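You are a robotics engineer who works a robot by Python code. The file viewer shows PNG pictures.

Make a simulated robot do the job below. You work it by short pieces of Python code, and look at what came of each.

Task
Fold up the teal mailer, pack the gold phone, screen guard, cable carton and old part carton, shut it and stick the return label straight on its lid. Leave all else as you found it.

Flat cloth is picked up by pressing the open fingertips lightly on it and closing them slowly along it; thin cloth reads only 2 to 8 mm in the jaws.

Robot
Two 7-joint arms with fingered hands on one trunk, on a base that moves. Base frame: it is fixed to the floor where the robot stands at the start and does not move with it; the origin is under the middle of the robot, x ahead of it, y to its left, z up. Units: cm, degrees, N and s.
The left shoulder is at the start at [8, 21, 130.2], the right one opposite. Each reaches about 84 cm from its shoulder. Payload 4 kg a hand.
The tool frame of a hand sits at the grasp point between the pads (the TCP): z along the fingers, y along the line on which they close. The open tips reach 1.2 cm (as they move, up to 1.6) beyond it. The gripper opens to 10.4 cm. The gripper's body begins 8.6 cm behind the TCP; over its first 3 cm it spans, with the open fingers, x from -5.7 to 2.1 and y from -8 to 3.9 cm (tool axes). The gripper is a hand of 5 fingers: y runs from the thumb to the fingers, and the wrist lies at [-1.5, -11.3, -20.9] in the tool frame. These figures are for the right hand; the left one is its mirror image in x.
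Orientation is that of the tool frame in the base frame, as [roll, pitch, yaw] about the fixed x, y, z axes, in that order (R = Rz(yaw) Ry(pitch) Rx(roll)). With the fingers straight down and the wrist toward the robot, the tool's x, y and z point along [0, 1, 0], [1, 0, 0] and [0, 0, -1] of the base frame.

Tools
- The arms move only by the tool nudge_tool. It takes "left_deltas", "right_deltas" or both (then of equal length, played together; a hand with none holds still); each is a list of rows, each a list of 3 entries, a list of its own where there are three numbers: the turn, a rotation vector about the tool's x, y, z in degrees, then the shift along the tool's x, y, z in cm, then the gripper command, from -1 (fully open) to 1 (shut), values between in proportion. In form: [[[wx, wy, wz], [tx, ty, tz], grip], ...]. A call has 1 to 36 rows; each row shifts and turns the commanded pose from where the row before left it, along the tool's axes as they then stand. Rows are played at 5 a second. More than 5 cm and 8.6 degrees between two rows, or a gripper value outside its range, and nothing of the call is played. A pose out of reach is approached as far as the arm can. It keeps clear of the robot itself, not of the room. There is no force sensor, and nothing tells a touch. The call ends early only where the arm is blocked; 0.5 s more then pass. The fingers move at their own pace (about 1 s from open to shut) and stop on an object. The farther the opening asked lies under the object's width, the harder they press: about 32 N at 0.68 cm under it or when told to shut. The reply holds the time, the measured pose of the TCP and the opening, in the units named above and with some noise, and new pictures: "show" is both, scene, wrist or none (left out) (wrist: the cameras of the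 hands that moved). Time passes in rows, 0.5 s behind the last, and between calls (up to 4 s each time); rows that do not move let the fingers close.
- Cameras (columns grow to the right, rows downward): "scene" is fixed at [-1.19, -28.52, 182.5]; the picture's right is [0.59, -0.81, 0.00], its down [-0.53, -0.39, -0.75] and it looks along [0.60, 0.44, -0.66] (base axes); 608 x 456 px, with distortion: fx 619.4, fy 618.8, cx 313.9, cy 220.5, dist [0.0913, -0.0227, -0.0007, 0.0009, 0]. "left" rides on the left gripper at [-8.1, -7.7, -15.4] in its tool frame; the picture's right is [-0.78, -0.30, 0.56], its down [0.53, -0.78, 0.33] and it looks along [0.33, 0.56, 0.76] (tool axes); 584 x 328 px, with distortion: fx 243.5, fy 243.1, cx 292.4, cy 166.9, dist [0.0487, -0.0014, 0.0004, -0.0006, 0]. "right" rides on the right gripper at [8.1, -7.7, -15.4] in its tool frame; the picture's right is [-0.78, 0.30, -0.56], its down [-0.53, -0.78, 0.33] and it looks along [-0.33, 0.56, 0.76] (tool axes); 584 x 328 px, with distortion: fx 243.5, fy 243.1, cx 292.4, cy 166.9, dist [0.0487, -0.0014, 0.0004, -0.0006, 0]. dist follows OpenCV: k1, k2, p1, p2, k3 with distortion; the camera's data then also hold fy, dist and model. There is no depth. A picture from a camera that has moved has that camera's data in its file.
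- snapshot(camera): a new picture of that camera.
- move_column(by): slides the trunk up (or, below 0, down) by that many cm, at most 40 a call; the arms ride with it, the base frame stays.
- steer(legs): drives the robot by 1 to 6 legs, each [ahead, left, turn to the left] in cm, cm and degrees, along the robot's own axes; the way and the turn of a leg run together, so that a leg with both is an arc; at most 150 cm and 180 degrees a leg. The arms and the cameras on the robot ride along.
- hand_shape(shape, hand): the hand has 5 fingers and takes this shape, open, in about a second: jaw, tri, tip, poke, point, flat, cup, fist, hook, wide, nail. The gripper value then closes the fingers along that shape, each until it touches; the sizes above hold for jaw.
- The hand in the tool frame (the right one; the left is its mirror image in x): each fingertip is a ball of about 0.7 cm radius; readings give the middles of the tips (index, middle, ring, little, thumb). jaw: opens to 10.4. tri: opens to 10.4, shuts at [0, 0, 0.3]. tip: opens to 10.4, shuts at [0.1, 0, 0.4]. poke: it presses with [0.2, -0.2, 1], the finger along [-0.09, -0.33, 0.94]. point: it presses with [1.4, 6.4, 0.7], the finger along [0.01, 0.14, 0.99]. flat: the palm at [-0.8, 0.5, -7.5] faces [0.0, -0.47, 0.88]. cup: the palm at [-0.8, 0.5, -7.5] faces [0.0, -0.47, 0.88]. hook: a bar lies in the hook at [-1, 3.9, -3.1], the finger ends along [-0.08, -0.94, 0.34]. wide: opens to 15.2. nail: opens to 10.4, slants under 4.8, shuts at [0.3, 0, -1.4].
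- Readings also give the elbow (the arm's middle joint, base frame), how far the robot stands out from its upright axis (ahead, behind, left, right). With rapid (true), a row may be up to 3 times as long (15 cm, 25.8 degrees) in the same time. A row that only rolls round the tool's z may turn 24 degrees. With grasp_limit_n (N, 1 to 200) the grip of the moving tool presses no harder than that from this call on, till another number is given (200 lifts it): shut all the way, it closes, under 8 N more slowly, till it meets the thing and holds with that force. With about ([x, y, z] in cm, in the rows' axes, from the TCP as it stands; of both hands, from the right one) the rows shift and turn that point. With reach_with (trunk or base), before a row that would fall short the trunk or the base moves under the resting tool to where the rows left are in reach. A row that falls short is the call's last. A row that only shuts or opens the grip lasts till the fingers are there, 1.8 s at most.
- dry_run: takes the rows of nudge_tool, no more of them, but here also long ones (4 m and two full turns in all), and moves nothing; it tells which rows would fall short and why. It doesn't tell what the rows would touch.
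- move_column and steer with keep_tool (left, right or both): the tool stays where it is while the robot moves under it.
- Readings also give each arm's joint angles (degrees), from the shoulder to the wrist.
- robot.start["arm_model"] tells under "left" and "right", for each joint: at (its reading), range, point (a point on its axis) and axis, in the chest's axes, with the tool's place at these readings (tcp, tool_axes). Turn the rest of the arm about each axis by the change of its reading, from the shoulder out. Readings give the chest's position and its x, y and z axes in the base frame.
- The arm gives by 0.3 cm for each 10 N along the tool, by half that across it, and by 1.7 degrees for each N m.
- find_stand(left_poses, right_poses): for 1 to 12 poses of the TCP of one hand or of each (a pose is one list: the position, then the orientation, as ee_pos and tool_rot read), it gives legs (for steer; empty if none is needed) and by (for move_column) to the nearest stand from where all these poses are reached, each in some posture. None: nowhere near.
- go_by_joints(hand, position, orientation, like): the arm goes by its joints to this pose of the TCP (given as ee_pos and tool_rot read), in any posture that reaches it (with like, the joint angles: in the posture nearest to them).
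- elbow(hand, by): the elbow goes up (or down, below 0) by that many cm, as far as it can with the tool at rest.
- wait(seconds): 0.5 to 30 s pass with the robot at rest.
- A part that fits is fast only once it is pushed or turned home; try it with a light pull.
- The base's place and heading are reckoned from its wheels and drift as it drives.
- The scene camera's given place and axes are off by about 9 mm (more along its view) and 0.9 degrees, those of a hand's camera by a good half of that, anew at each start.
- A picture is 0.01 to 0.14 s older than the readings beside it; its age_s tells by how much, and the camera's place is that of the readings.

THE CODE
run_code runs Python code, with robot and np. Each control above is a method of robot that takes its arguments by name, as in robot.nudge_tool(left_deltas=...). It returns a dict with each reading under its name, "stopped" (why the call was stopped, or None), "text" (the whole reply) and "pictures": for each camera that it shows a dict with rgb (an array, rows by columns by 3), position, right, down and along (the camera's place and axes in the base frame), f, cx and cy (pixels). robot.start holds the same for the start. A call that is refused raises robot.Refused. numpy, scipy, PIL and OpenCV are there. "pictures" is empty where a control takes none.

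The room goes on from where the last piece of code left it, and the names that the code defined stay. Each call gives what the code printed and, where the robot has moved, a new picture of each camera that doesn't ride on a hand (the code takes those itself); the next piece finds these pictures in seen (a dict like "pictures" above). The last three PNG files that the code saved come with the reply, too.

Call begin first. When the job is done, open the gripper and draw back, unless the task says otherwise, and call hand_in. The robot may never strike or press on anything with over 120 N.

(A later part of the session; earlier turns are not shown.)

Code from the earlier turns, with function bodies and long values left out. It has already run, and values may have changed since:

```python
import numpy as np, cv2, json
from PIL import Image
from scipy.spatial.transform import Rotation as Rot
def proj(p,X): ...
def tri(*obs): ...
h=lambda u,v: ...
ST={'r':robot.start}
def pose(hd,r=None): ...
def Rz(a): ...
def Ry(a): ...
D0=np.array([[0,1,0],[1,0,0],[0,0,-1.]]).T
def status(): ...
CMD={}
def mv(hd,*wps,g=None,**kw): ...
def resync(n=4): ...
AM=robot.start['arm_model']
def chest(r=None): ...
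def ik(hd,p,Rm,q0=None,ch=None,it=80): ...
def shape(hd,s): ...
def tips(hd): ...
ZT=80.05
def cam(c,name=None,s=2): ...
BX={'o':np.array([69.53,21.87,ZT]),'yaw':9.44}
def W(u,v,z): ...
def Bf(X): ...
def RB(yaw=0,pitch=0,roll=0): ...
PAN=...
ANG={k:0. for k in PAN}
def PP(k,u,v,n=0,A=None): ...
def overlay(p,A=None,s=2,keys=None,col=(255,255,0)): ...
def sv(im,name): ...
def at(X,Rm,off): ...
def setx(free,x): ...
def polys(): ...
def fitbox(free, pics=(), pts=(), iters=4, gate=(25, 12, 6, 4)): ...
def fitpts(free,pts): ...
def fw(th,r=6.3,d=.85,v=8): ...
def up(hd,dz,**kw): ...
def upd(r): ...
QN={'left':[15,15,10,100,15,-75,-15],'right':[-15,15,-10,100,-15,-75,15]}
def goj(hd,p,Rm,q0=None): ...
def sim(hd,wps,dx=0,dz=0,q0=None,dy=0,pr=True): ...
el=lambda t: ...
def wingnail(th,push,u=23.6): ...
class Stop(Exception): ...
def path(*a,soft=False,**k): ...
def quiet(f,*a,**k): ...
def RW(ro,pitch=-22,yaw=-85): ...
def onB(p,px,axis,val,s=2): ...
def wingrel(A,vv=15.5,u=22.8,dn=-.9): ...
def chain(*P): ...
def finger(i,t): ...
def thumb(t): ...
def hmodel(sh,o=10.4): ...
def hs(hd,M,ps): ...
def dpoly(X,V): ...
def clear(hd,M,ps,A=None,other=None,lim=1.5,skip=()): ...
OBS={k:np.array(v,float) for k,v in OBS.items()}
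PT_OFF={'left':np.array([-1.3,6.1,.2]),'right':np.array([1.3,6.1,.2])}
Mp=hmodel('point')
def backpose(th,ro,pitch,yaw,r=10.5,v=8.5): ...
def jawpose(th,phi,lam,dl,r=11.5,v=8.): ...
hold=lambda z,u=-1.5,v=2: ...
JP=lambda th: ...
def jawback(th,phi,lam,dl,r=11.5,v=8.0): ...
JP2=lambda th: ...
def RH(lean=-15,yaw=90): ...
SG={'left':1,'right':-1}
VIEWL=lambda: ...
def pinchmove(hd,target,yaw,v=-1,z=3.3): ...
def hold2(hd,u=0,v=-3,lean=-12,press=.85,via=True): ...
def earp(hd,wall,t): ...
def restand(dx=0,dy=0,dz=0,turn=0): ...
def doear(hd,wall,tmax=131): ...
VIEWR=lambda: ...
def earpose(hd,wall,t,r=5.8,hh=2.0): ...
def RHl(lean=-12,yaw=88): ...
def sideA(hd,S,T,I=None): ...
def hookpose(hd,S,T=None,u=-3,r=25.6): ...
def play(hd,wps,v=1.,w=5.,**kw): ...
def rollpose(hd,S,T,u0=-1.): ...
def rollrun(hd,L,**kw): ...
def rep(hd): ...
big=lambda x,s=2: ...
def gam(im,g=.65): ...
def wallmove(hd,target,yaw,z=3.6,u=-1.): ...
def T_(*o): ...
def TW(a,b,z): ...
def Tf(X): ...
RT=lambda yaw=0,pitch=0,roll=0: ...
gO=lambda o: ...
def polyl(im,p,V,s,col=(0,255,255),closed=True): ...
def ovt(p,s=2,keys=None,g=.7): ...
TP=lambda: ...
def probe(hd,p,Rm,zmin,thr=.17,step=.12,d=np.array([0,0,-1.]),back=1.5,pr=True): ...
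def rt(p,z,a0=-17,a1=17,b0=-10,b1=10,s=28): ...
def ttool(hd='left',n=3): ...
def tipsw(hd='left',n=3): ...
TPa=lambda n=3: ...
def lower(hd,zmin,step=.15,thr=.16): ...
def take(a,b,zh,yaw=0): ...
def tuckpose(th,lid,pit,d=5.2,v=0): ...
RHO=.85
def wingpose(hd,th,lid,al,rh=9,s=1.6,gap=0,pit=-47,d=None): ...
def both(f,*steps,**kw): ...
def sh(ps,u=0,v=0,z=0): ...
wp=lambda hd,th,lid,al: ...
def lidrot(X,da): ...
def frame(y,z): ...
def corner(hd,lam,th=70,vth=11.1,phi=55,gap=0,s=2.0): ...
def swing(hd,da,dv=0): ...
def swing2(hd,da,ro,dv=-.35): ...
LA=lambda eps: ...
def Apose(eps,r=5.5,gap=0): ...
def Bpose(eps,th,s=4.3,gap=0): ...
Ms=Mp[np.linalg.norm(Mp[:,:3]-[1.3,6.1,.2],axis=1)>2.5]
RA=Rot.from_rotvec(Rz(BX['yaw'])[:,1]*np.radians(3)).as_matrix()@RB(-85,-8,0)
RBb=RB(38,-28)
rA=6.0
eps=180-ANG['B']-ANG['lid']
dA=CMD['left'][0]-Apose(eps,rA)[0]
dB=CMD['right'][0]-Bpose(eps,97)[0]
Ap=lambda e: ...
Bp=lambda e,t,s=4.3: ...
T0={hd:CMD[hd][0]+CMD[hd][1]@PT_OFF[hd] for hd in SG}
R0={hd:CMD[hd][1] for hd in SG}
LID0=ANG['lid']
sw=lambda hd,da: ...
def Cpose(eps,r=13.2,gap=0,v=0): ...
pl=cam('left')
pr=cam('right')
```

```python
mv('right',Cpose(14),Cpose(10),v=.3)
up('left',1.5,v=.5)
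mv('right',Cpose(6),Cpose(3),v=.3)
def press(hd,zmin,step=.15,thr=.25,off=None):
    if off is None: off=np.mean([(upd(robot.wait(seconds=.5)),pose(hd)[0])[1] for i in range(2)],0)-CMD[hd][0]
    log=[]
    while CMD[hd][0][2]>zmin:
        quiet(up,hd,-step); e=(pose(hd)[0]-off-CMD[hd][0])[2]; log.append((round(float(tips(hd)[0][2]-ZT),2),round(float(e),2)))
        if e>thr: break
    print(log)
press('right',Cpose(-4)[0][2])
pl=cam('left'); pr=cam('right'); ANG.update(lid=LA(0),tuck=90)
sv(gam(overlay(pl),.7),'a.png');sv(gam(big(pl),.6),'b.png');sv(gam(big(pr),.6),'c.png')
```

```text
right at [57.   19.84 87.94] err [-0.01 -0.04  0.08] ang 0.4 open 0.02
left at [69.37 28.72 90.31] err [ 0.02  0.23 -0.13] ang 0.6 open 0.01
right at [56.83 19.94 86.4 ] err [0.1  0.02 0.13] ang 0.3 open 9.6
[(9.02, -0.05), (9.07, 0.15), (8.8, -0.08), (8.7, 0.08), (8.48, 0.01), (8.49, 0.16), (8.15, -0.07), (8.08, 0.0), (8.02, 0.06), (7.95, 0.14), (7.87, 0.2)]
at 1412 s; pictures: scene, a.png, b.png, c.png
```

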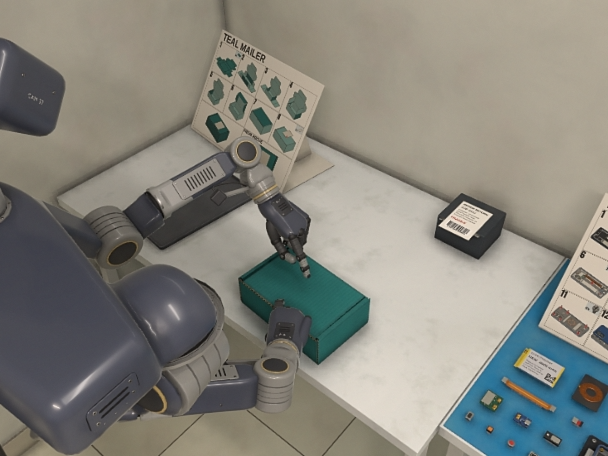

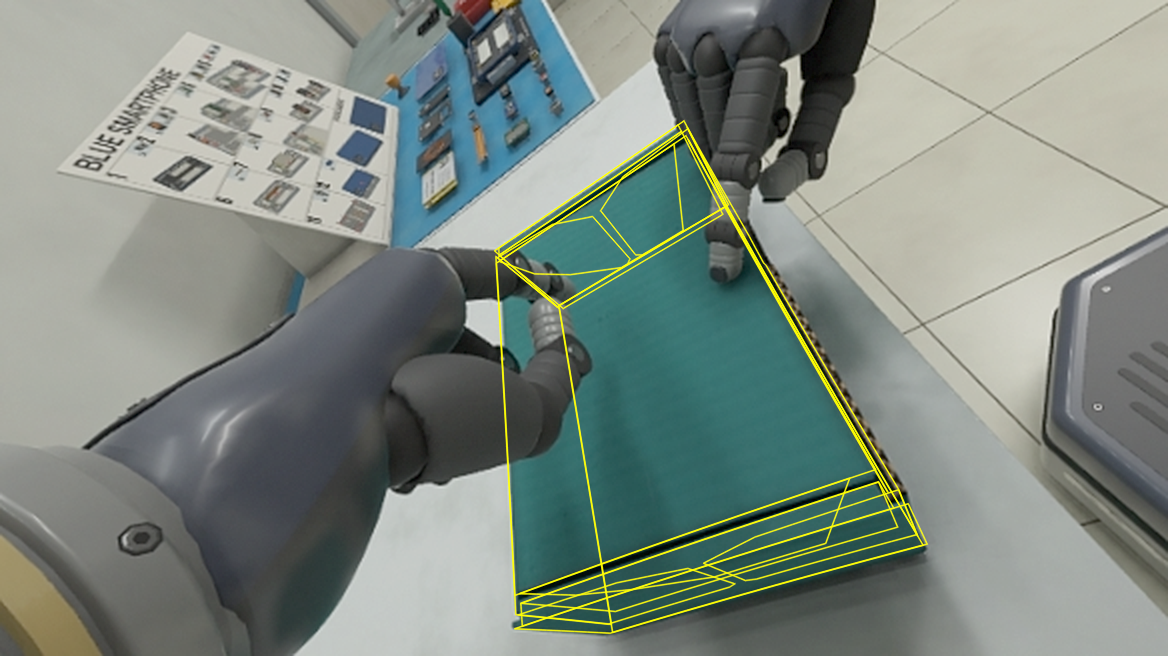

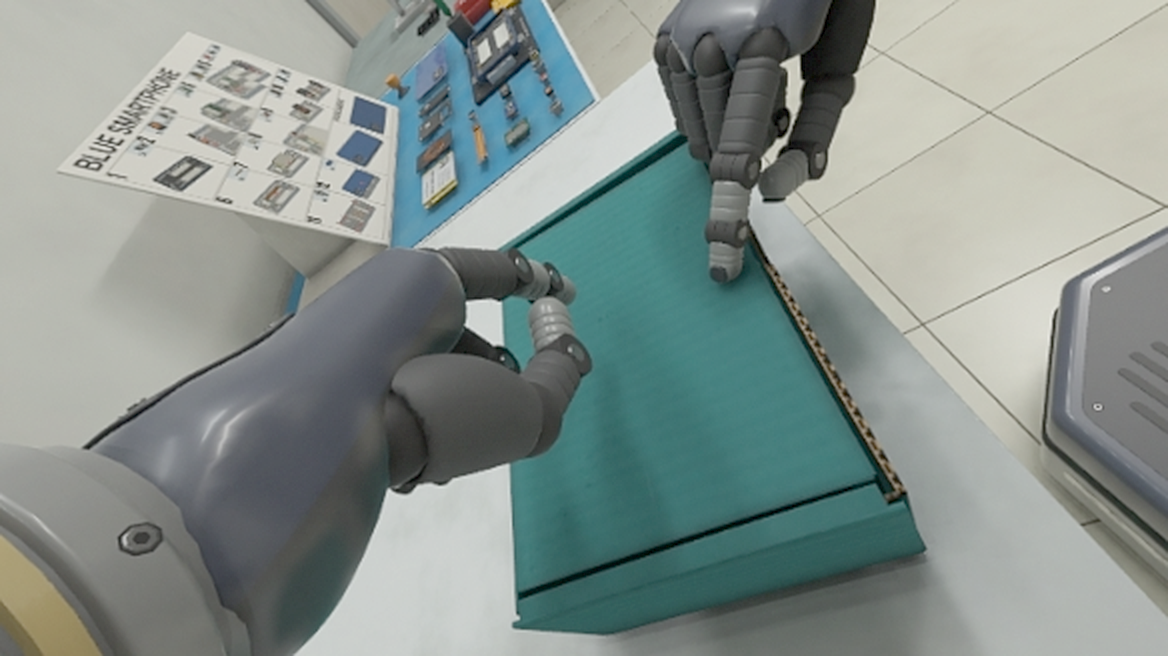

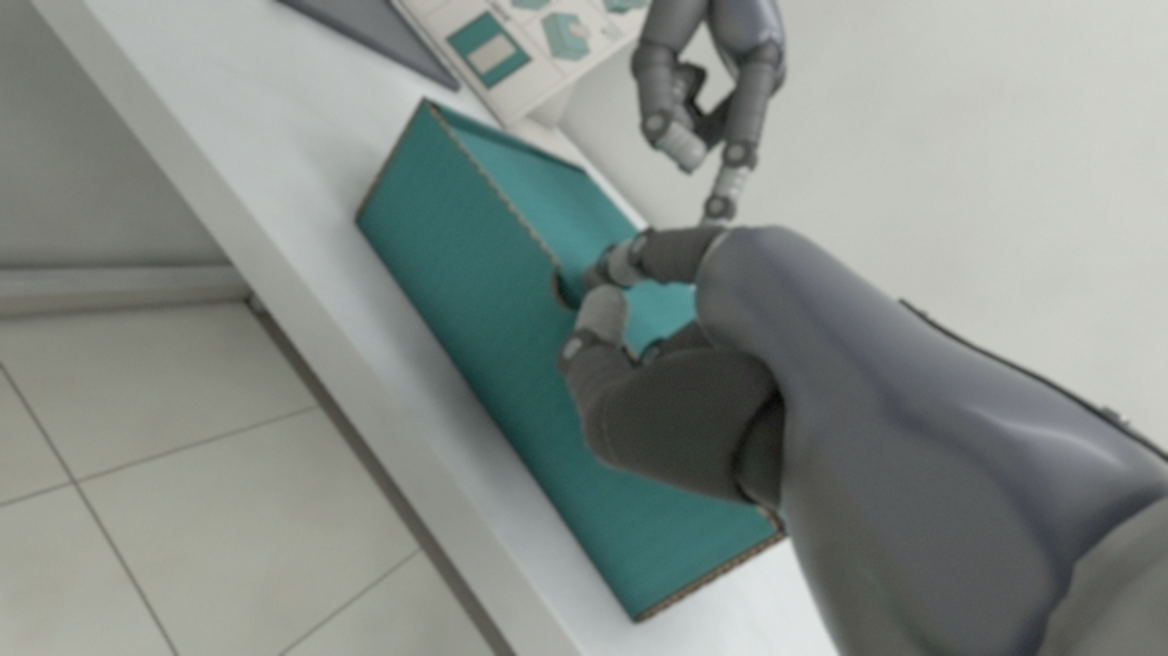

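```python
upd(robot.wait(seconds=2))
up('right',1.5,v=.15); up('right',3,v=.6); upd(robot.wait(seconds=3))
pl=cam('left'); pr=cam('right')
sv(gam(big(pl),.6),'b.png');sv(gam(big(pr),.6),'c.png')
```

```text
right at [56.69 19.96 86.16] err [-0.04  0.04  0.04] ang 0.4 open 9.6
right at [56.65 20.   89.21] err [-0.08  0.08  0.09] ang 0.4 open 9.6
at 1421 s; pictures: scene, b.png, c.png
```

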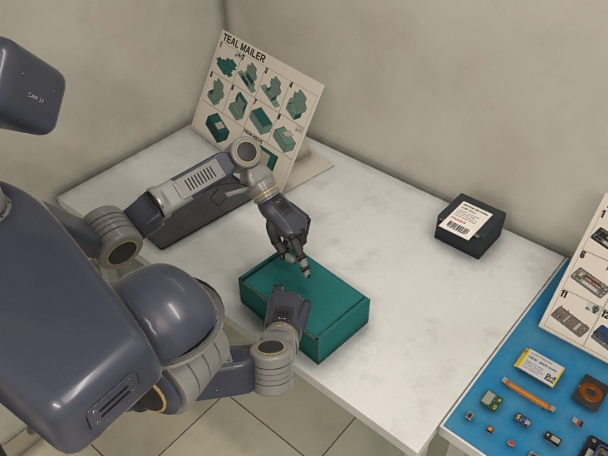

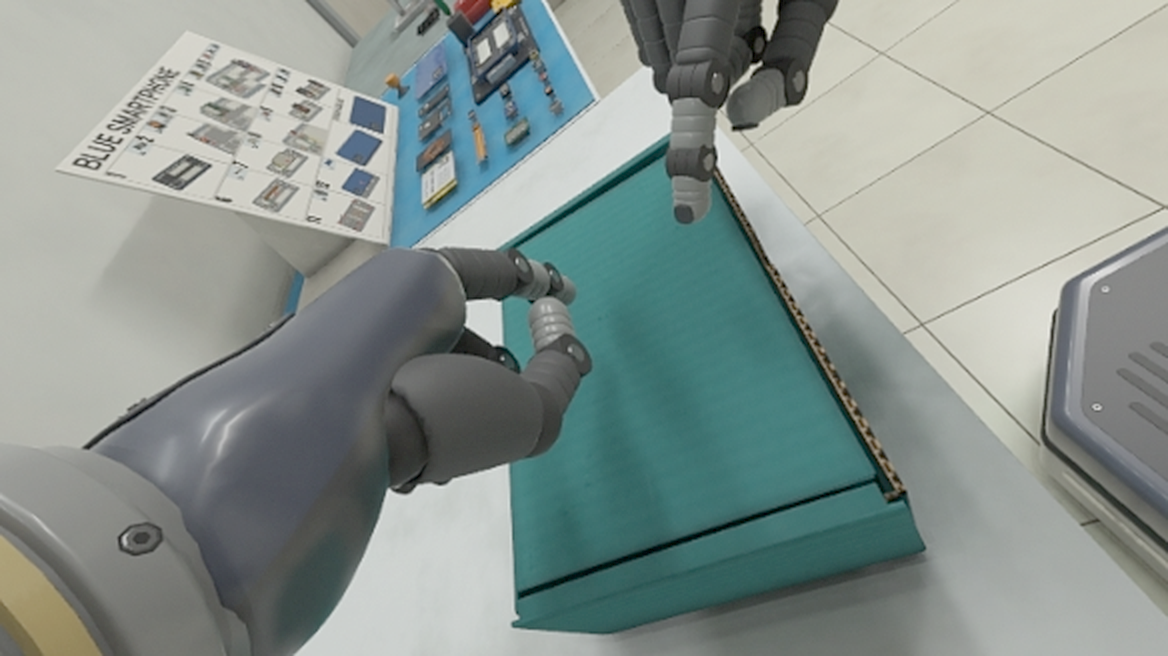

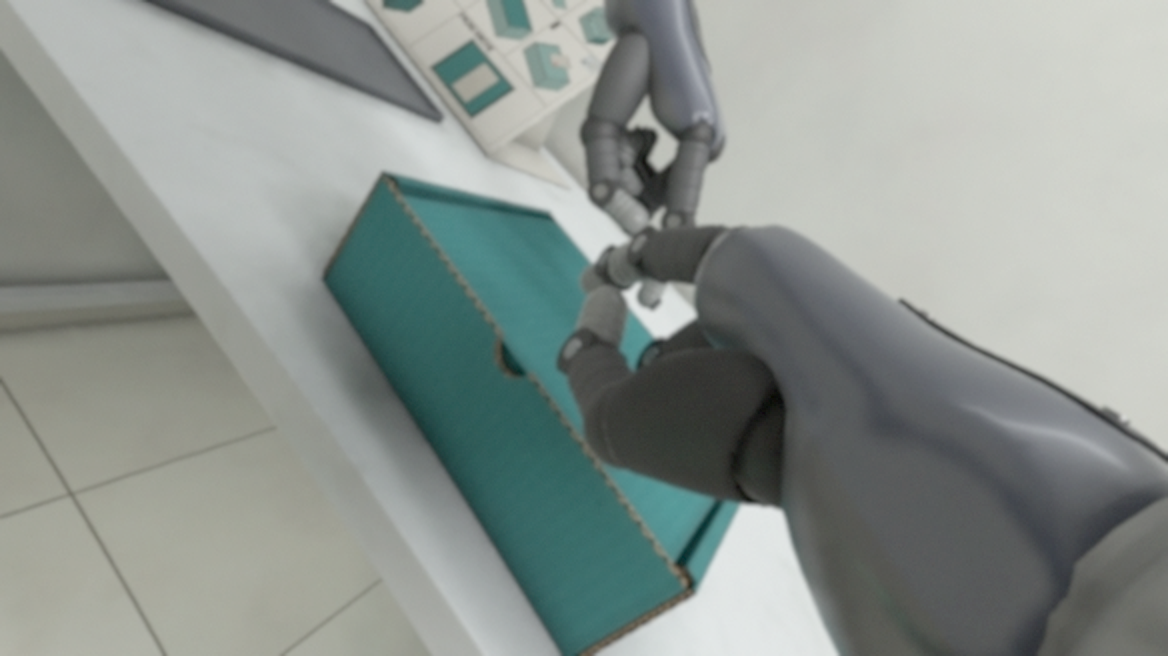

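```python
up('left',8,v=2)
print(mv('right',(W(-6,-8,20),RB(30,-25)),(W(-2,-24,22),RB(25,-25)),dry=True))
mv('right',(W(-6,-8,20),RB(30,-25)),(W(-2,-24,22),RB(25,-25)),v=2)
mv('left',(W(-2,18,22),RB(-35,-20)),v=2); status()
s=cam('scene'); c=big(s,6)[180*6:265*6,425*6:515*6]; sv(np.array(Image.fromarray(gam(c,.7)).resize((1080,1020),Image.LANCZOS)),'a.png')
```

```text
left at [69.29 28.5  98.26] err [-0.06  0.01 -0.18] ang 0.6 open 0.01
right hand would fall short: row 5, 6, 7, 8 (row 5: joint 1 at its end (1 is at the shoulder); short by 1.3 cm and 0.0 degrees; another posture of the arm reaches the last pose; with reach_with the robot looks for a place from which the rows are in reach)
right fingertips at the last pose, as now bent (base frame): [[65.9, 2.4, 104.7], [58.3, -2.4, 107.1], [58.4, -3.9, 107.3], [58.4, -5.2, 107.7], [62.0, 1.6, 105.8]]
right at [ 60.87  -0.39 102.22] err [-0.11  0.14  0.17] ang 0.2 open 9.6
left at [ 67.39  41.11 102.27] err [0.18 0.1  0.22] ang 0.5 open 0.01
left [67.39, 41.11, 102.27] [160.3, -0.3, 46.8] point open 0.01 q [11.6, 27.1, -6.6, 105.0, 41.2, -85.3, -33.7] elb [31.83, 53.27, 97.09]
right [60.85, -0.34, 102.23] [155.1, -0.2, 106.5] point open 9.6 q [89.0, 22.0, -59.1, 119.3, 54.5, -72.1, -26.6] elb [19.19, -1.83, 96.55]
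base [12.26, 29.37, 0.1] chest [15.0, 29.4, 125.09] t 1429.7
at 1430 s; pictures: scene, a.png
```

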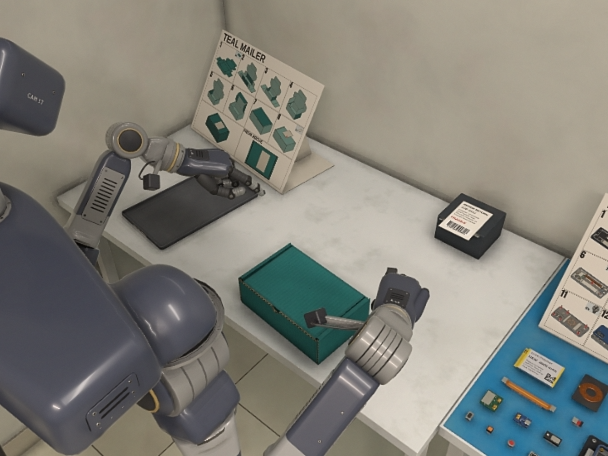

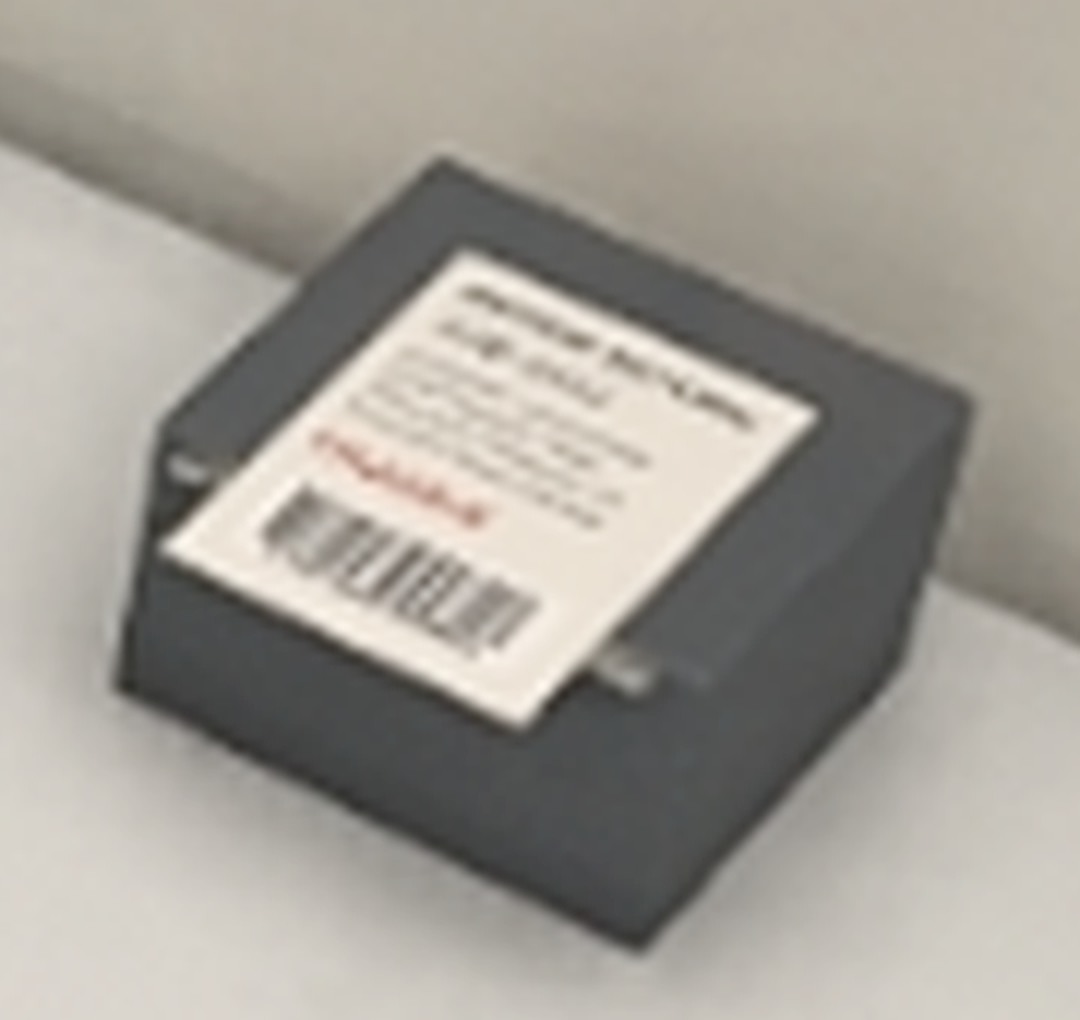

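```python
r=upd(robot.steer(legs=[[12,-11,0]])); resync(2); status()
r=upd(robot.elbow(hand='right',by=-5)); resync(1)
shape('left','tip')
views=[(np.array([92,22,98.]),Rz(-45)@Ry(-15)@D0),(np.array([97,21,92.]),Rz(-70)@Ry(-35)@D0),(np.array([93,14,99.]),Rz(-15)@Ry(-10)@D0)]
sim('left',views,dx=-1,dy=.7); print(mv('left',*views,dry=True)); status()
```

```text
left [79.74, 30.09, 102.04] [160.4, -0.4, 46.6] point open 0.01 q [11.1, 29.2, -6.8, 100.0, 41.2, -83.7, -34.7] elb [45.4, 42.18, 97.78]
right [73.26, -11.32, 101.9] [155.1, -0.3, 106.6] point open 9.6 q [85.0, 24.7, -58.9, 115.5, 53.5, -69.5, -24.6] elb [32.38, -14.05, 97.12]
base [24.95, 18.65, 0.4] chest [25.23, 18.43, 124.84] t 1432.7
STOPPED: [('right hand out of reach, approached as far as the arm can', 'row 1')]
[ -4.  51.  -6.  57.  35. -65. -38.] 0.0 [ 54.  39. 104.]
[  -0.   67.    7.    3.   72.  -61. -104.] 2.3 [ 59.  40. 112.]
[-21.  56.  -7.  51.  -4. -62.  13.] 0.0 [ 54.  32. 107.]
left hand would fall short: row 11 (row 11: joint 4 at its end (1 is at the shoulder); short by 1.2 cm and 5.0 degrees; another posture of the arm reaches the last pose; with reach_with the robot looks for a place from which the rows are in reach)
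left fingertips at the last pose, as now bent (base frame): [[98.5, 12.6, 99.9], [92.1, 15.3, 103.7], [92.0, 17.0, 104.4], [92.1, 18.2, 105.1], [87.4, 15.5, 97.9]]
left [79.75, 30.01, 102.14] [160.4, -0.4, 46.6] tip open 9.08 q [11.1, 29.2, -6.8, 100.0, 41.2, -83.7, -34.7] elb [45.11, 42.11, 97.78]
right [73.25, -11.31, 101.91] [155.1, -0.3, 106.6] point open 9.6 q [64.8, 17.1, -33.5, 115.5, 48.8, -77.6, -31.4] elb [34.93, -9.14, 95.6]
base [24.95, 18.65, 0.4] chest [25.23, 18.45, 124.85] t 1435.2
at 1436 s; pictures: scene
```

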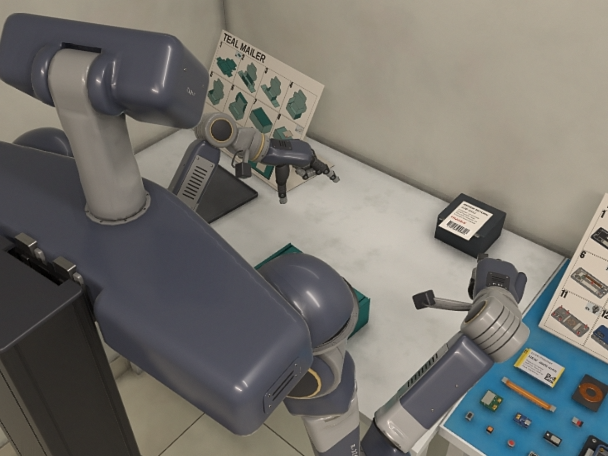

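```python
restand(dz=-7); status()
views=[(np.array([95,22,97.]),Rz(-35)@Ry(-5)@D0),(np.array([96,22,91.]),Rz(-45)@Ry(-35)@D0),(np.array([100,15,97.]),Rz(-5)@Ry(0)@D0)]
t=mv('left',*views,dry=True); print(t)
assert t.startswith('every')
DV=[]
for i,v_ in enumerate(views):
    if i==2: mv('left',(np.array([95,20,98.]),Rz(-25)@Ry(-15)@D0),v=2)
    mv('left',v_,v=2); resync(1); p=cam('left'); DV.append(p); sv(gam(big(p),.7),'abc'[i]+'.png')
status()
```

```text
left [79.68, 30.07, 102.17] [160.4, -0.4, 46.6] tip open 9.08 q [10.6, 39.8, -6.1, 101.6, 41.9, -92.9, -26.7] elb [49.97, 43.26, 93.57]
right [73.32, -11.34, 101.95] [155.1, -0.3, 106.6] point open 9.6 q [61.3, 30.8, -30.3, 118.3, 52.1, -85.1, -17.7] elb [39.0, -15.28, 91.15]
base [24.95, 18.65, 0.4] chest [25.04, 18.43, 117.83] t 1440.6
every row is in reach
left fingertips at the last pose, as now bent (base frame): [[105.8, 14.5, 96.9], [99.7, 16.0, 101.8], [99.6, 17.6, 102.6], [99.6, 18.8, 103.3], [94.2, 15.5, 96.9]]
left at [95.26 21.96 97.03] err [ 0.26 -0.04  0.03] ang 0.3 open 9.08
left at [95.89 22.06 91.06] err [-0.11  0.06  0.06] ang 0.2 open 9.08
left at [94.93 20.   97.99] err [-0.07  0.   -0.01] ang 0.4 open 9.08
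left at [100.    15.08  97.1 ] err [0.   0.08 0.1 ] ang 0.3 open 9.08
left [99.92, 14.94, 97.1] [179.8, -0.1, 84.8] tip open 9.08 q [-21.3, 88.2, -12.4, 4.4, 0.2, -56.8, 20.3] elb [61.12, 29.16, 115.04]
right [73.3, -11.39, 101.95] [155.2, -0.3, 106.7] point open 9.6 q [61.4, 30.8, -30.3, 118.5, 52.2, -85.2, -17.7] elb [38.68, -15.0, 91.17]
base [24.95, 18.65, 0.4] chest [25.26, 18.45, 117.86] t 1451.6
at 1452 s; pictures: scene, a.png, b.png, c.png
```

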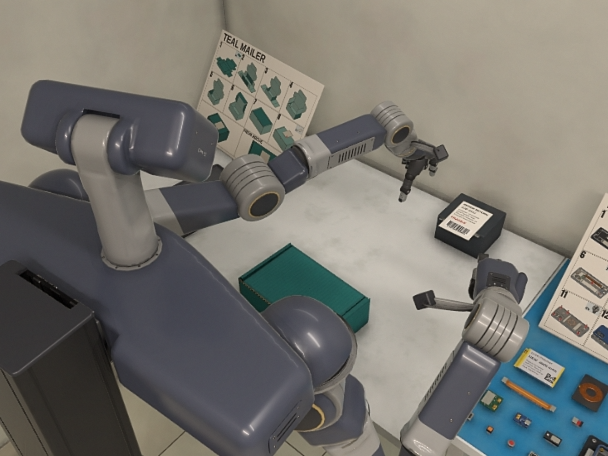

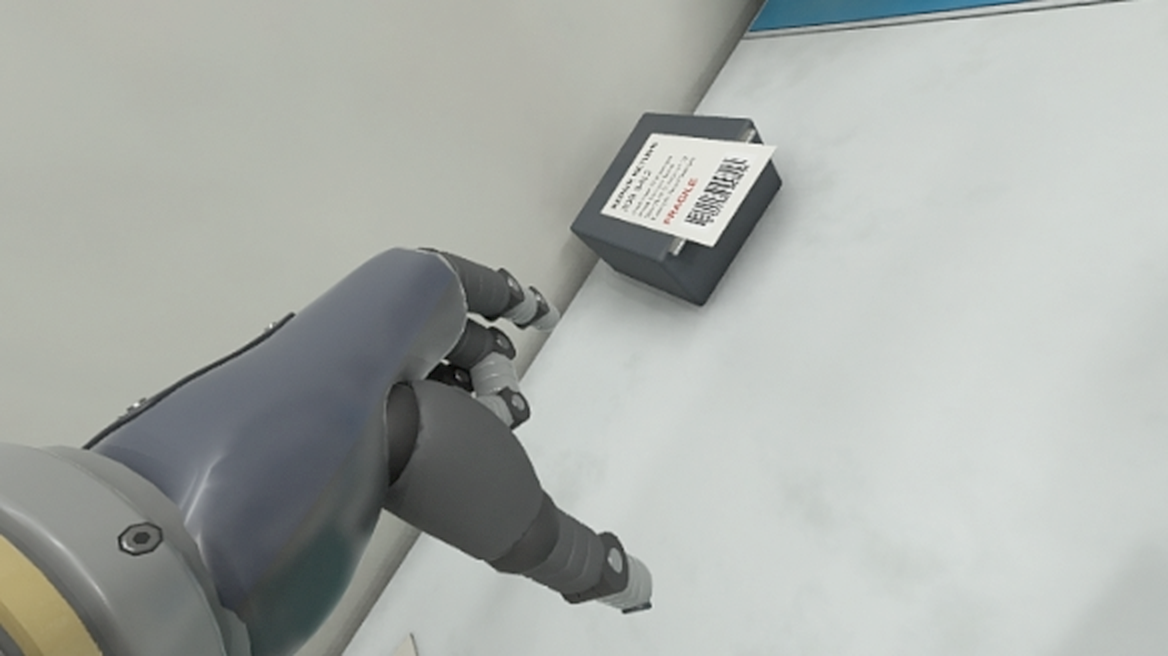

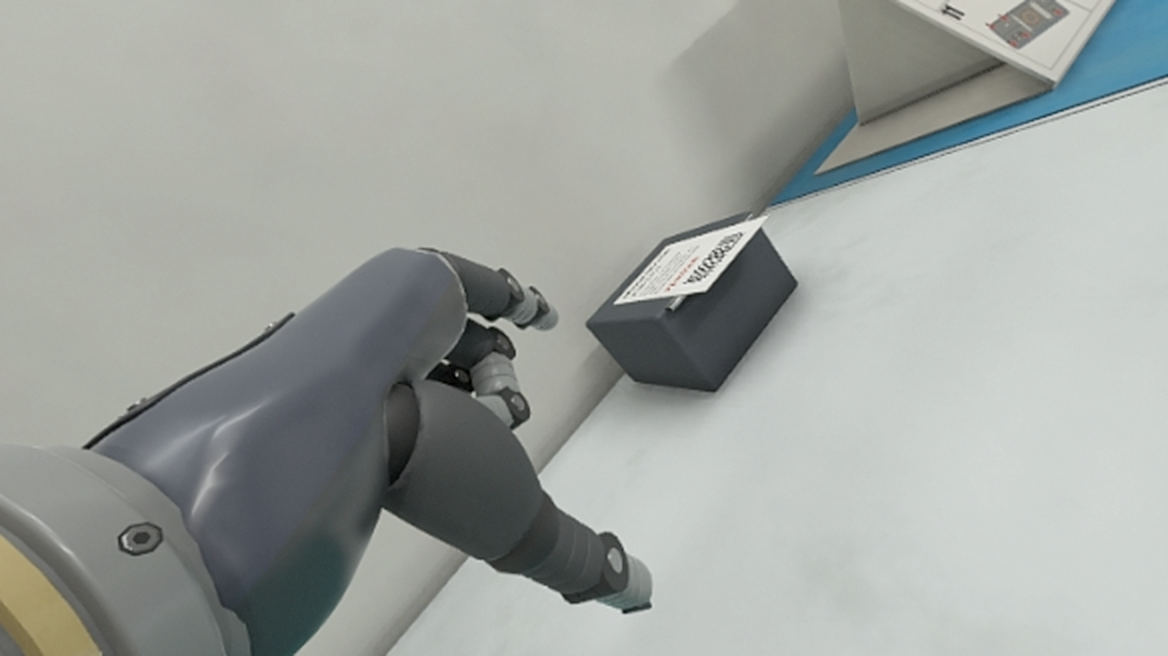

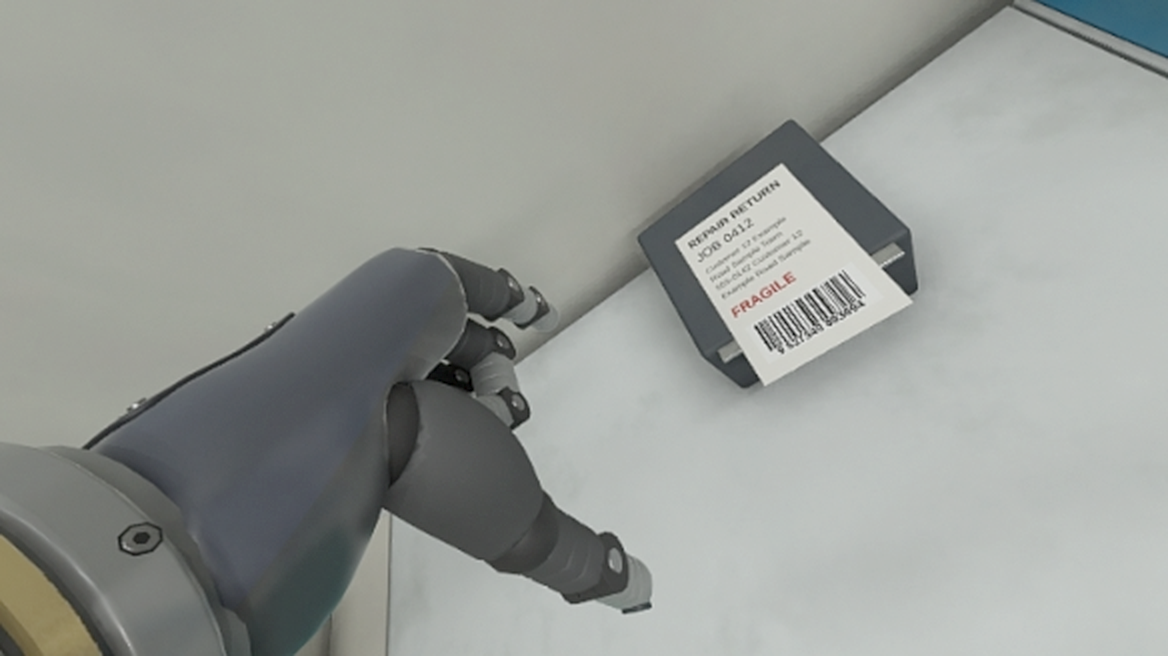

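```python
mv('left',(np.array([92,22,99.]),Rz(-25)@Ry(-15)@D0),v=2)
obs={'RL':[(601,213),(614,304),(675,240)],'RR':[(653,133),(667,246),(782,163)],'FR':[(777,147),(768,215),(913,303)],'FL':[(712,247),(705,292),(764,386)],
'dRL':[(571,229),(586,323),(638,238)],'dRR':[(646,113),(663,239),(791,120)],'dFL':[(662,264),(661,320),(703,357)],'dFR':[(752,119),(750,212),(910,231)],'bFL':[(703,306),(716,392),(743,388)],'bFR':[(782,183),(798,284),(918,290)],'barL':[(677,253),(670,310),(722,357)]}
LP={}
for k,v_ in obs.items():
    X,e=tri(*[(p,h(*q)) for p,q in zip(DV,v_)]); LP[k]=X; print(k,np.round(X,2),e)
for a,b in (('RL','RR'),('FL','FR'),('FL','RL'),('FR','RR')):
    d=LP[b]-LP[a]; print(a,b,'%.2f'%np.linalg.norm(d),'%.1f'%np.degrees(np.arctan2(d[1],d[0])),'%.1f'%np.degrees(np.arcsin(d[2]/np.linalg.norm(d))))
sv(gam(big(DV[1],8),.6)[750:1650,2250:3300],'a.png'); sv(gam(big(DV[2],6),.7)[300:1250,1850:2850],'b.png')
```

```text
left at [91.88 22.15 98.9 ] err [-0.12  0.15 -0.1 ] ang 0.2 open 9.08
RL [112.25   7.63  87.2 ] [0.07, 0.12, 0.18]
RR [111.57   0.08  87.23] [0.12, 0.04, 0.15]
FR [100.18   1.06  87.29] [0.07, 0.03, 0.1]
FL [100.8    8.61  87.22] [0.08, 0.1, 0.15]
dRL [114.65   9.55  87.14] [0.04, 0.08, 0.13]
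dRR [113.87  -2.01  87.1 ] [0.15, 0.06, 0.1]
dFL [104.24  10.34  86.81] [0.09, 0.25, 0.33]
dFR [103.4   -1.35  86.93] [0.09, 0.05, 0.11]
bFL [104.27  10.35  79.88] [0.11, 0.12, 0.21]
bFR [103.41  -1.31  79.79] [0.08, 0.06, 0.09]
barL [103.54   9.49  86.95] [0.24, 0.03, 0.25]
RL RR 7.58 -95.2 0.2
FL FR 7.57 -94.7 0.5
FL RL 11.49 -4.9 -0.1
FR RR 11.43 -4.9 -0.3
at 1456 s; pictures: scene, a.png, b.png
```

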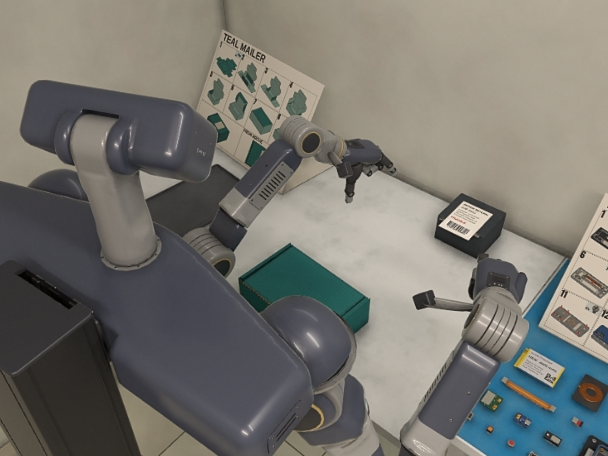

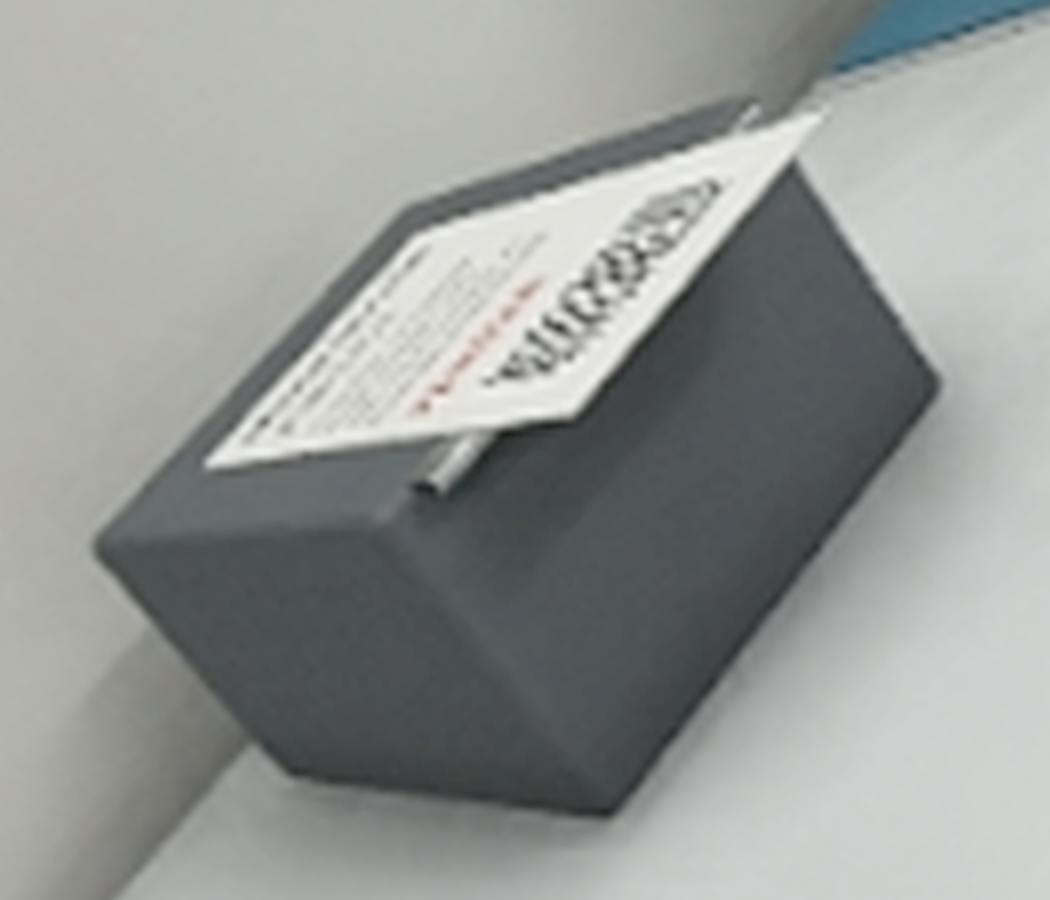

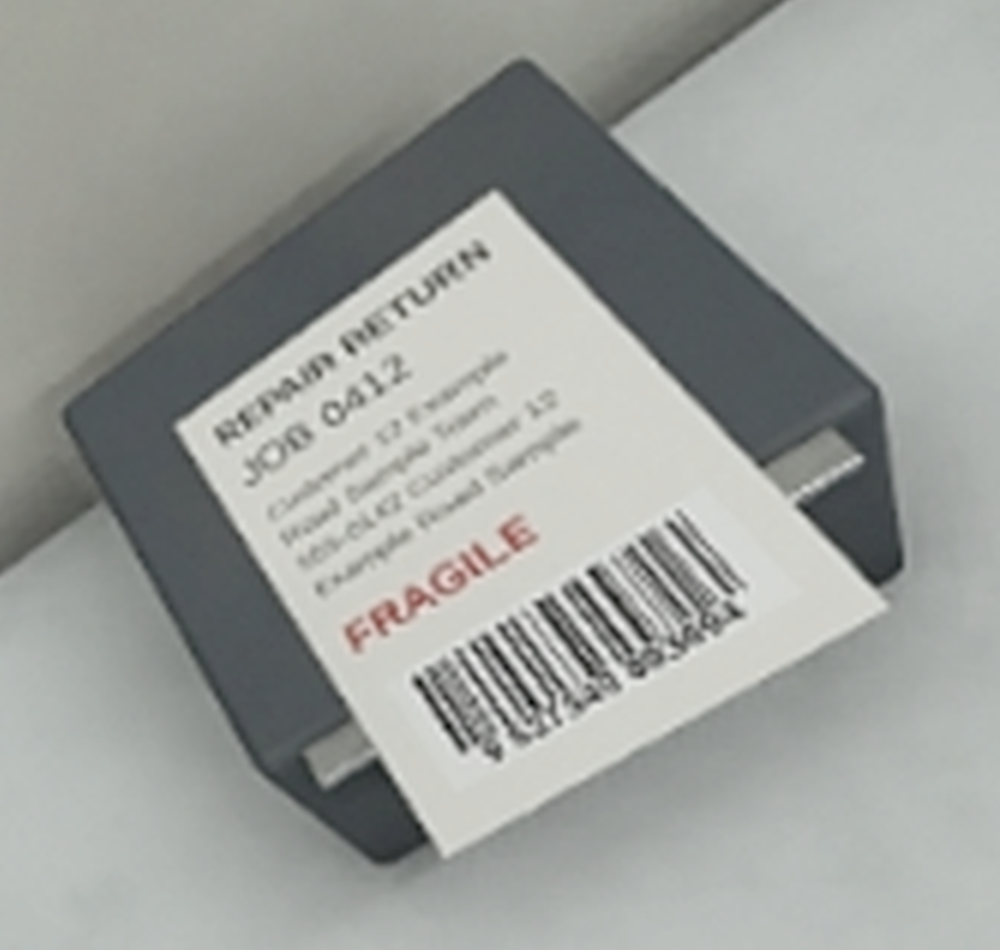

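```python
LY=-4.9; LF=np.array([100.49,4.84,87.3])
LW=lambda a,b,z:LF+Rz(LY)@np.array([a,b,z],float)
U0=np.array([[0,0,1],[-1,0,0],[0,-1,0]],float)
RU=lambda yaw,ga:Rz(yaw)@Ry(ga)@U0
print(np.round(RU(0,10),2),np.linalg.det(U0))
rng=np.random.default_rng(0); lim=np.array(AM['right']['range']); print(lim.tolist())
def search(hd,p,Rm,ch=None,n=25):
    out=[]
    for i in range(n):
        q0=np.array(QN[hd],float)+rng.normal(0,1,7)*[25,15,30,15,90,50,110]; q0=np.clip(q0,lim[:,0]+5,lim[:,1]-5)
        q,e,el=ik(hd,np.array(p),Rm,q0,ch,60)
        if e<.1: out.append((float(np.minimum(q-lim[:,0],lim[:,1]-q).min()),np.round(q),np.round(el)))
    out.sort(key=lambda a:-a[0]); return out
for yaw in (0,20):
    print('yaw',yaw)
    for m_,q,el in search('right',LW(1.2,0,0),RU(LY+yaw,10))[:7]: print('%.0f'%m_,q,el)
```

```text
[[ 0.   -0.17  0.98]
 [-1.    0.    0.  ]
 [ 0.   -0.98 -0.17]] 1.0
[[-107.0, 107.0], [-66.0, 124.0], [-147.0, 147.0], [2.0, 147.0], [-164.0, 164.0], [-115.0, 115.0], [-172.0, 172.0]]
yaw 0
40 [  11.   66.  -74.   42.   32.  -49. -132.] [ 58.  -8. 105.]
39 [  10.   65.  -71.   42.   30.  -49. -133.] [ 58.  -8. 105.]
37 [  10.   63.  -67.   42.   28.  -50. -135.] [ 58.  -8. 104.]
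37 [  10.   63.  -67.   42.   27.  -50. -135.] [ 58.  -8. 104.]
36 [   9.   62.  -63.   42.   25.  -51. -136.] [ 57.  -7. 103.]
28 [   5.   57.  -45.   42.   13.  -53. -144.] [ 56.  -5. 101.]
22 [  -0.   54.  -28.   42.    3.  -53. -150.] [55. -2. 99.]
yaw 20
43 [  20.   72.  -92.   45. -115.   34.   19.] [ 58. -13. 109.]
28 [-22.  58.  53.  45. -19. -52. 144.] [ 54.   9. 101.]
28 [-22.  58.  53.  45. -19. -52. 144.] [ 54.   9. 101.]
27 [-21.  57.  50.  45. -17. -52. 145.] [ 54.   9. 101.]
21 [-17.  54.  37.  45. -10. -53. 151.] [54.  6. 99.]
19 [-15.  53.  32.  45.  -6. -54. 153.] [54.  5. 99.]
17 [-13.  52.  26.  45.  -3. -54. 155.] [54.  4. 98.]
at 1456 s; pictures: none, as the robot has not moved
```

```python
qD=np.array([10,63,-67,42,28,-50,-135.])
c,C=chest(); print(c)
for bx,by,dz in ((8,32,0),(8,40,0),(4,36,0),(8,36,6)):
    ch=(c+[bx-24.95,by-18.65,dz],C)
    q=qD
    for s_ in np.linspace(0,1,8):
        c2=(c+(ch[0]-c)*s_,C); q,e,el=ik('right',LW(1.2,0,6)*(1-s_)+W(-4.5,0,14)*s_,RU(LY*(1-s_)+BX['yaw']*s_,12),q,c2)
    q,e,el=ik('right',W(-4.5,0,10.3),RU(BX['yaw'],15),q,ch); print(bx,by,dz,np.round(q),'%.1f'%e,np.round(el))
print(np.round(hmodel('tip',0)[:,:4],1)[::3].tolist())
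print(OBS.keys())
```

```text
[ 25.11  18.4  117.87]
8 32 0 [  24.   50.  -79.   99.   15.  -91. -111.] 0.0 [35.  1. 98.]
8 40 0 [  43.   46.  -82.  105.   16.  -86. -121.] 0.0 [30.  4. 97.]
4 36 0 [  29.   51.  -77.   94.   18.  -85. -118.] 0.0 [30.  3. 99.]
8 36 6 [  36.   41.  -86.   97.    8.  -80. -115.] 0.0 [ 30.   2. 101.]
[[-0.9, 3.6, -7.8, 1.1], [-0.9, 3.4, -5.0, 0.9], [-0.9, 3.3, -3.1, 0.8], [-0.9, 0.4, -3.1, 0.7], [-2.7, 3.1, -8.1, 1.0], [-2.6, 3.0, -4.8, 0.9], [-2.6, 2.0, -3.8, 0.8], [-2.5, 0.2, -3.9, 0.7], [-4.5, 2.0, -8.6, 1.0], [-4.3, 2.0, -5.9, 0.8], [-4.0, 1.0, -4.9, 0.7], [-3.6, -0.8, -6.2, 0.7], [0.8, 3.1, -5.6, 1.0], [0.6, 3.0, -3.4, 0.8], [0.3, 1.9, -1.1, 0.7], [0.2, -2.3, -9.3, 1.7], [0.2, -2.8, -6.8, 1.7], [0.1, -3.2, -4.5, 1.2], [0.0, -2.4, -1.4, 0.8], [0.0, -0.7, 0.2, 0.8], [0.5, -4.0, -12.5, 1.8], [-1.6, -4.0, -12.5, 1.8], [-3.8, -4.0, -12.5, 1.8], [-1.5, -11.3, -20.9, 5.5]]
dict_keys(['board', 'tray', 'blueboard', 'disp'])
at 1456 s; pictures: none, as the robot has not moved
```

```python
shape('right','tri')
Rf=RU(LY,10); hax=Rf@(np.array([1.5,11.3,20.9])/np.linalg.norm([1.5,11.3,20.9]))
P=np.array([89,1,98.])
rolls=[(P,Rot.from_rotvec(hax*np.radians(-a)).as_matrix()@Rf) for a in (180,135,90,45,0)]
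print([np.round(r_[1][:,1],2) for r_ in rolls])
t=mv('right',*rolls,(LW(-4,0,1),Rf),(LW(1,0,0),Rf),dry=True); print(t)
sim('right',rolls,q0=ST['r']['right_joint angles'],dx=-1,dy=.7)
print([clear('right',hmodel('jaw',10),r_,other=(hmodel('tip',10),CMD['left']),lim=6) for r_ in rolls])
```

```text
[array([ 0.91, -0.14,  0.4 ]), array([ 0.65, -0.73,  0.2 ]), array([ 0.23, -0.93, -0.28]), array([-0.11, -0.62, -0.77]), array([-0.17,  0.01, -0.98])]
every row is in reach
right fingertips at the last pose, as now bent (base frame): [[100.9, 3.9, 81.7], [101.2, 5.7, 81.7], [96.6, 7.7, 89.2], [96.1, 8.9, 89.3], [102.9, 4.6, 93.3]]
[ 20.  44. -41.  90.  -6. -74.  33.] 0.0 [ 50. -10.  96.]
[ 12.  40. -29.  90. -13. -80.  71.] 0.0 [49. -6. 94.]
[  4.  38. -17.  90. -15. -85. 110.] 0.0 [49. -3. 93.]
[ -4.  37.  -5.  90. -13. -87. 149.] 0.0 [48. -1. 93.]
[-37.  45.  43.  90. -27. -79. 171.] 0.0 [47. 12. 96.]
[{'hand': (3.5, (8, -8, -15))}, {}, {}, {}, {}]
at 1459 s; pictures: scene
```

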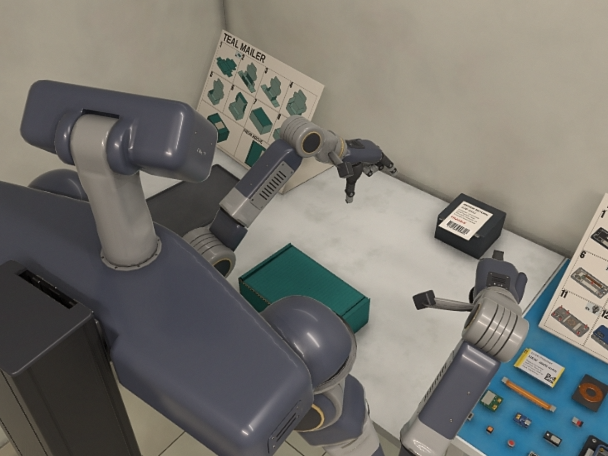

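```python
mv('left',(np.array([92,30,99.]),Rz(-35)@Ry(-15)@D0),v=2)
rolls=[(P,Rot.from_rotvec(hax*np.radians(a)).as_matrix()@Rf) for a in (180,135,90,45,0)]
t=mv('right',*rolls,(LW(-4,0,1),Rf),(LW(1,0,0),Rf),dry=True); print(t)
sim('right',rolls,q0=ST['r']['right_joint angles'],dx=-1,dy=.7)
assert t.startswith('every')
mv('right',*rolls[:3],v=2,w=6,g=gO(3)); status()
mv('right',*rolls[3:],v=2,w=6); resync(1); status()
```

```text
left at [91.93 30.17 98.96] err [-0.07  0.17 -0.04] ang 0.4 open 9.08
every row is in reach
right fingertips at the last pose, as now bent (base frame): [[100.9, 3.9, 81.7], [101.2, 5.7, 81.6], [96.5, 7.6, 89.1], [96.1, 8.9, 89.3], [102.9, 4.7, 93.3]]
[ 20.  44. -41.  90.  -6. -74.  33.] 0.0 [ 50. -10.  96.]
[ 27.  50. -54.  90.   5. -70.  -5.] 0.0 [ 51. -13.  98.]
[ 33.  58. -67.  90.  19. -68. -42.] 0.0 [ 52. -17. 102.]
[ 37.  69. -80.  90.  32. -68. -78.] 0.0 [ 53. -20. 107.]
[  38.   81.  -92.   90.   43.  -67. -113.] 0.0 [ 54. -21. 114.]
right at [89.16  0.99 98.21] err [ 0.16 -0.01  0.21] ang 0.3 open 3.03
left [91.94, 30.19, 98.93] [165.4, 0.0, 54.9] tip open 9.08 q [4.0, 52.6, -4.6, 71.5, 31.1, -78.8, -28.3] elb [55.39, 41.18, 97.82]
right [89.16, 0.99, 98.21] [-147.6, 55.3, 175.3] tri open 3.03 q [33.0, 59.1, -68.4, 93.3, 17.9, -71.1, -39.6] elb [53.46, -17.79, 101.91]
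base [24.95, 18.65, 0.4] chest [25.2, 18.61, 117.79] t 1469.0
right at [89.24  0.94 98.12] err [ 0.24 -0.06  0.12] ang 0.3 open 3.03
left [91.94, 30.18, 98.94] [165.4, 0.0, 54.9] tip open 9.08 q [4.0, 52.6, -4.6, 71.6, 31.1, -78.8, -28.3] elb [55.39, 41.18, 97.82]
right [89.19, 0.91, 98.15] [-100.2, -0.1, -95.2] tri open 3.03 q [36.9, 82.0, -91.9, 93.0, 42.2, -70.1, -110.5] elb [55.47, -21.75, 113.6]
base [24.95, 18.65, 0.4] chest [25.21, 18.6, 117.79] t 1473.4
at 1474 s; pictures: scene
```

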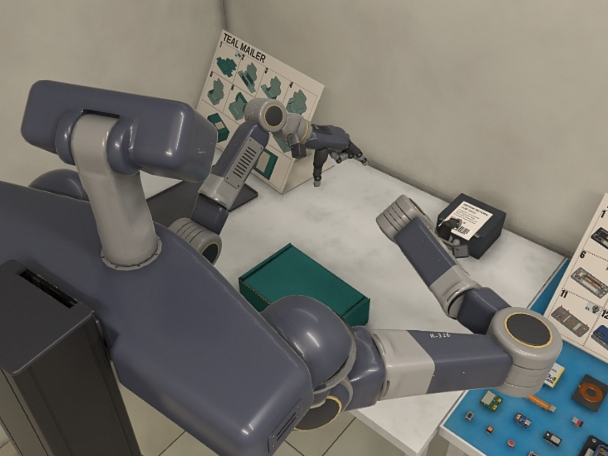

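```python
Rf=RU(LY,8); vl=(np.array([97,23,91.]),Rz(-45)@Ry(-35)@D0)
Mj3=hmodel('jaw',3)
print(clear('right',Mj3,(LW(.8,0,0),Rf),other=(hmodel('tip',10),vl),lim=8,skip=tuple(PAN)))
mv('right',(LW(-6,0,4),Rf),(LW(-2.8,0,.2),Rf),v=1.5,g=gO(2.6))
mv('left',vl,v=2); resync(3); status()
pl=cam('left'); pr=cam('right')
LC=[LP[k] for k in ('RL','RR','FR','FL')]
def ovl(p,s=2,C=None,g=.7,hd='right'):
    im=gam(big(p,s),g); polyl(im,p,C if C is not None else LC,s)
    for t in tips(hd)[[0,1,4]]:
        q=(proj(p,t)[0]+.5)*s-.5; cv2.circle(im,tuple(np.round(q).astype(int).tolist()),2,(255,0,0),-1)
    return im
sv(ovl(pl),'a.png'); sv(ovl(pr),'b.png'); print(np.round((tipsw('right')-LF)@Rz(LY),2))
```

```text
{'disp': (0.7, (0, -2, 0)), 'table': (2.4, (-1, 5, -3))}
right at [97.68  5.14 87.55] err [-0.02  0.06  0.05] ang 0.1 open 2.54
left at [96.98 23.   91.07] err [-0.02  0.    0.07] ang 0.6 open 9.08
left [96.99, 23.05, 91.06] [144.7, 0.2, 45.4] tip open 9.08 q [-1.5, 46.2, 1.8, 52.2, 58.0, -51.3, -63.2] elb [53.27, 39.16, 95.41]
right [97.64, 5.12, 87.58] [-97.9, 0.1, -94.9] tri open 2.54 q [19.7, 71.9, -96.5, 62.2, 33.1, -52.4, -109.6] elb [59.27, -14.18, 108.59]
base [24.95, 18.65, 0.4] chest [25.31, 18.47, 117.75] t 1481.9
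[[-2.71 -0.77 -1.77]
 [-2.74  0.97 -1.79]
 [-8.23  2.55  1.77]
 [-8.77  3.72  1.96]
 [-2.26 -0.03  2.31]]
at 1485 s; pictures: scene, a.png, b.png
```

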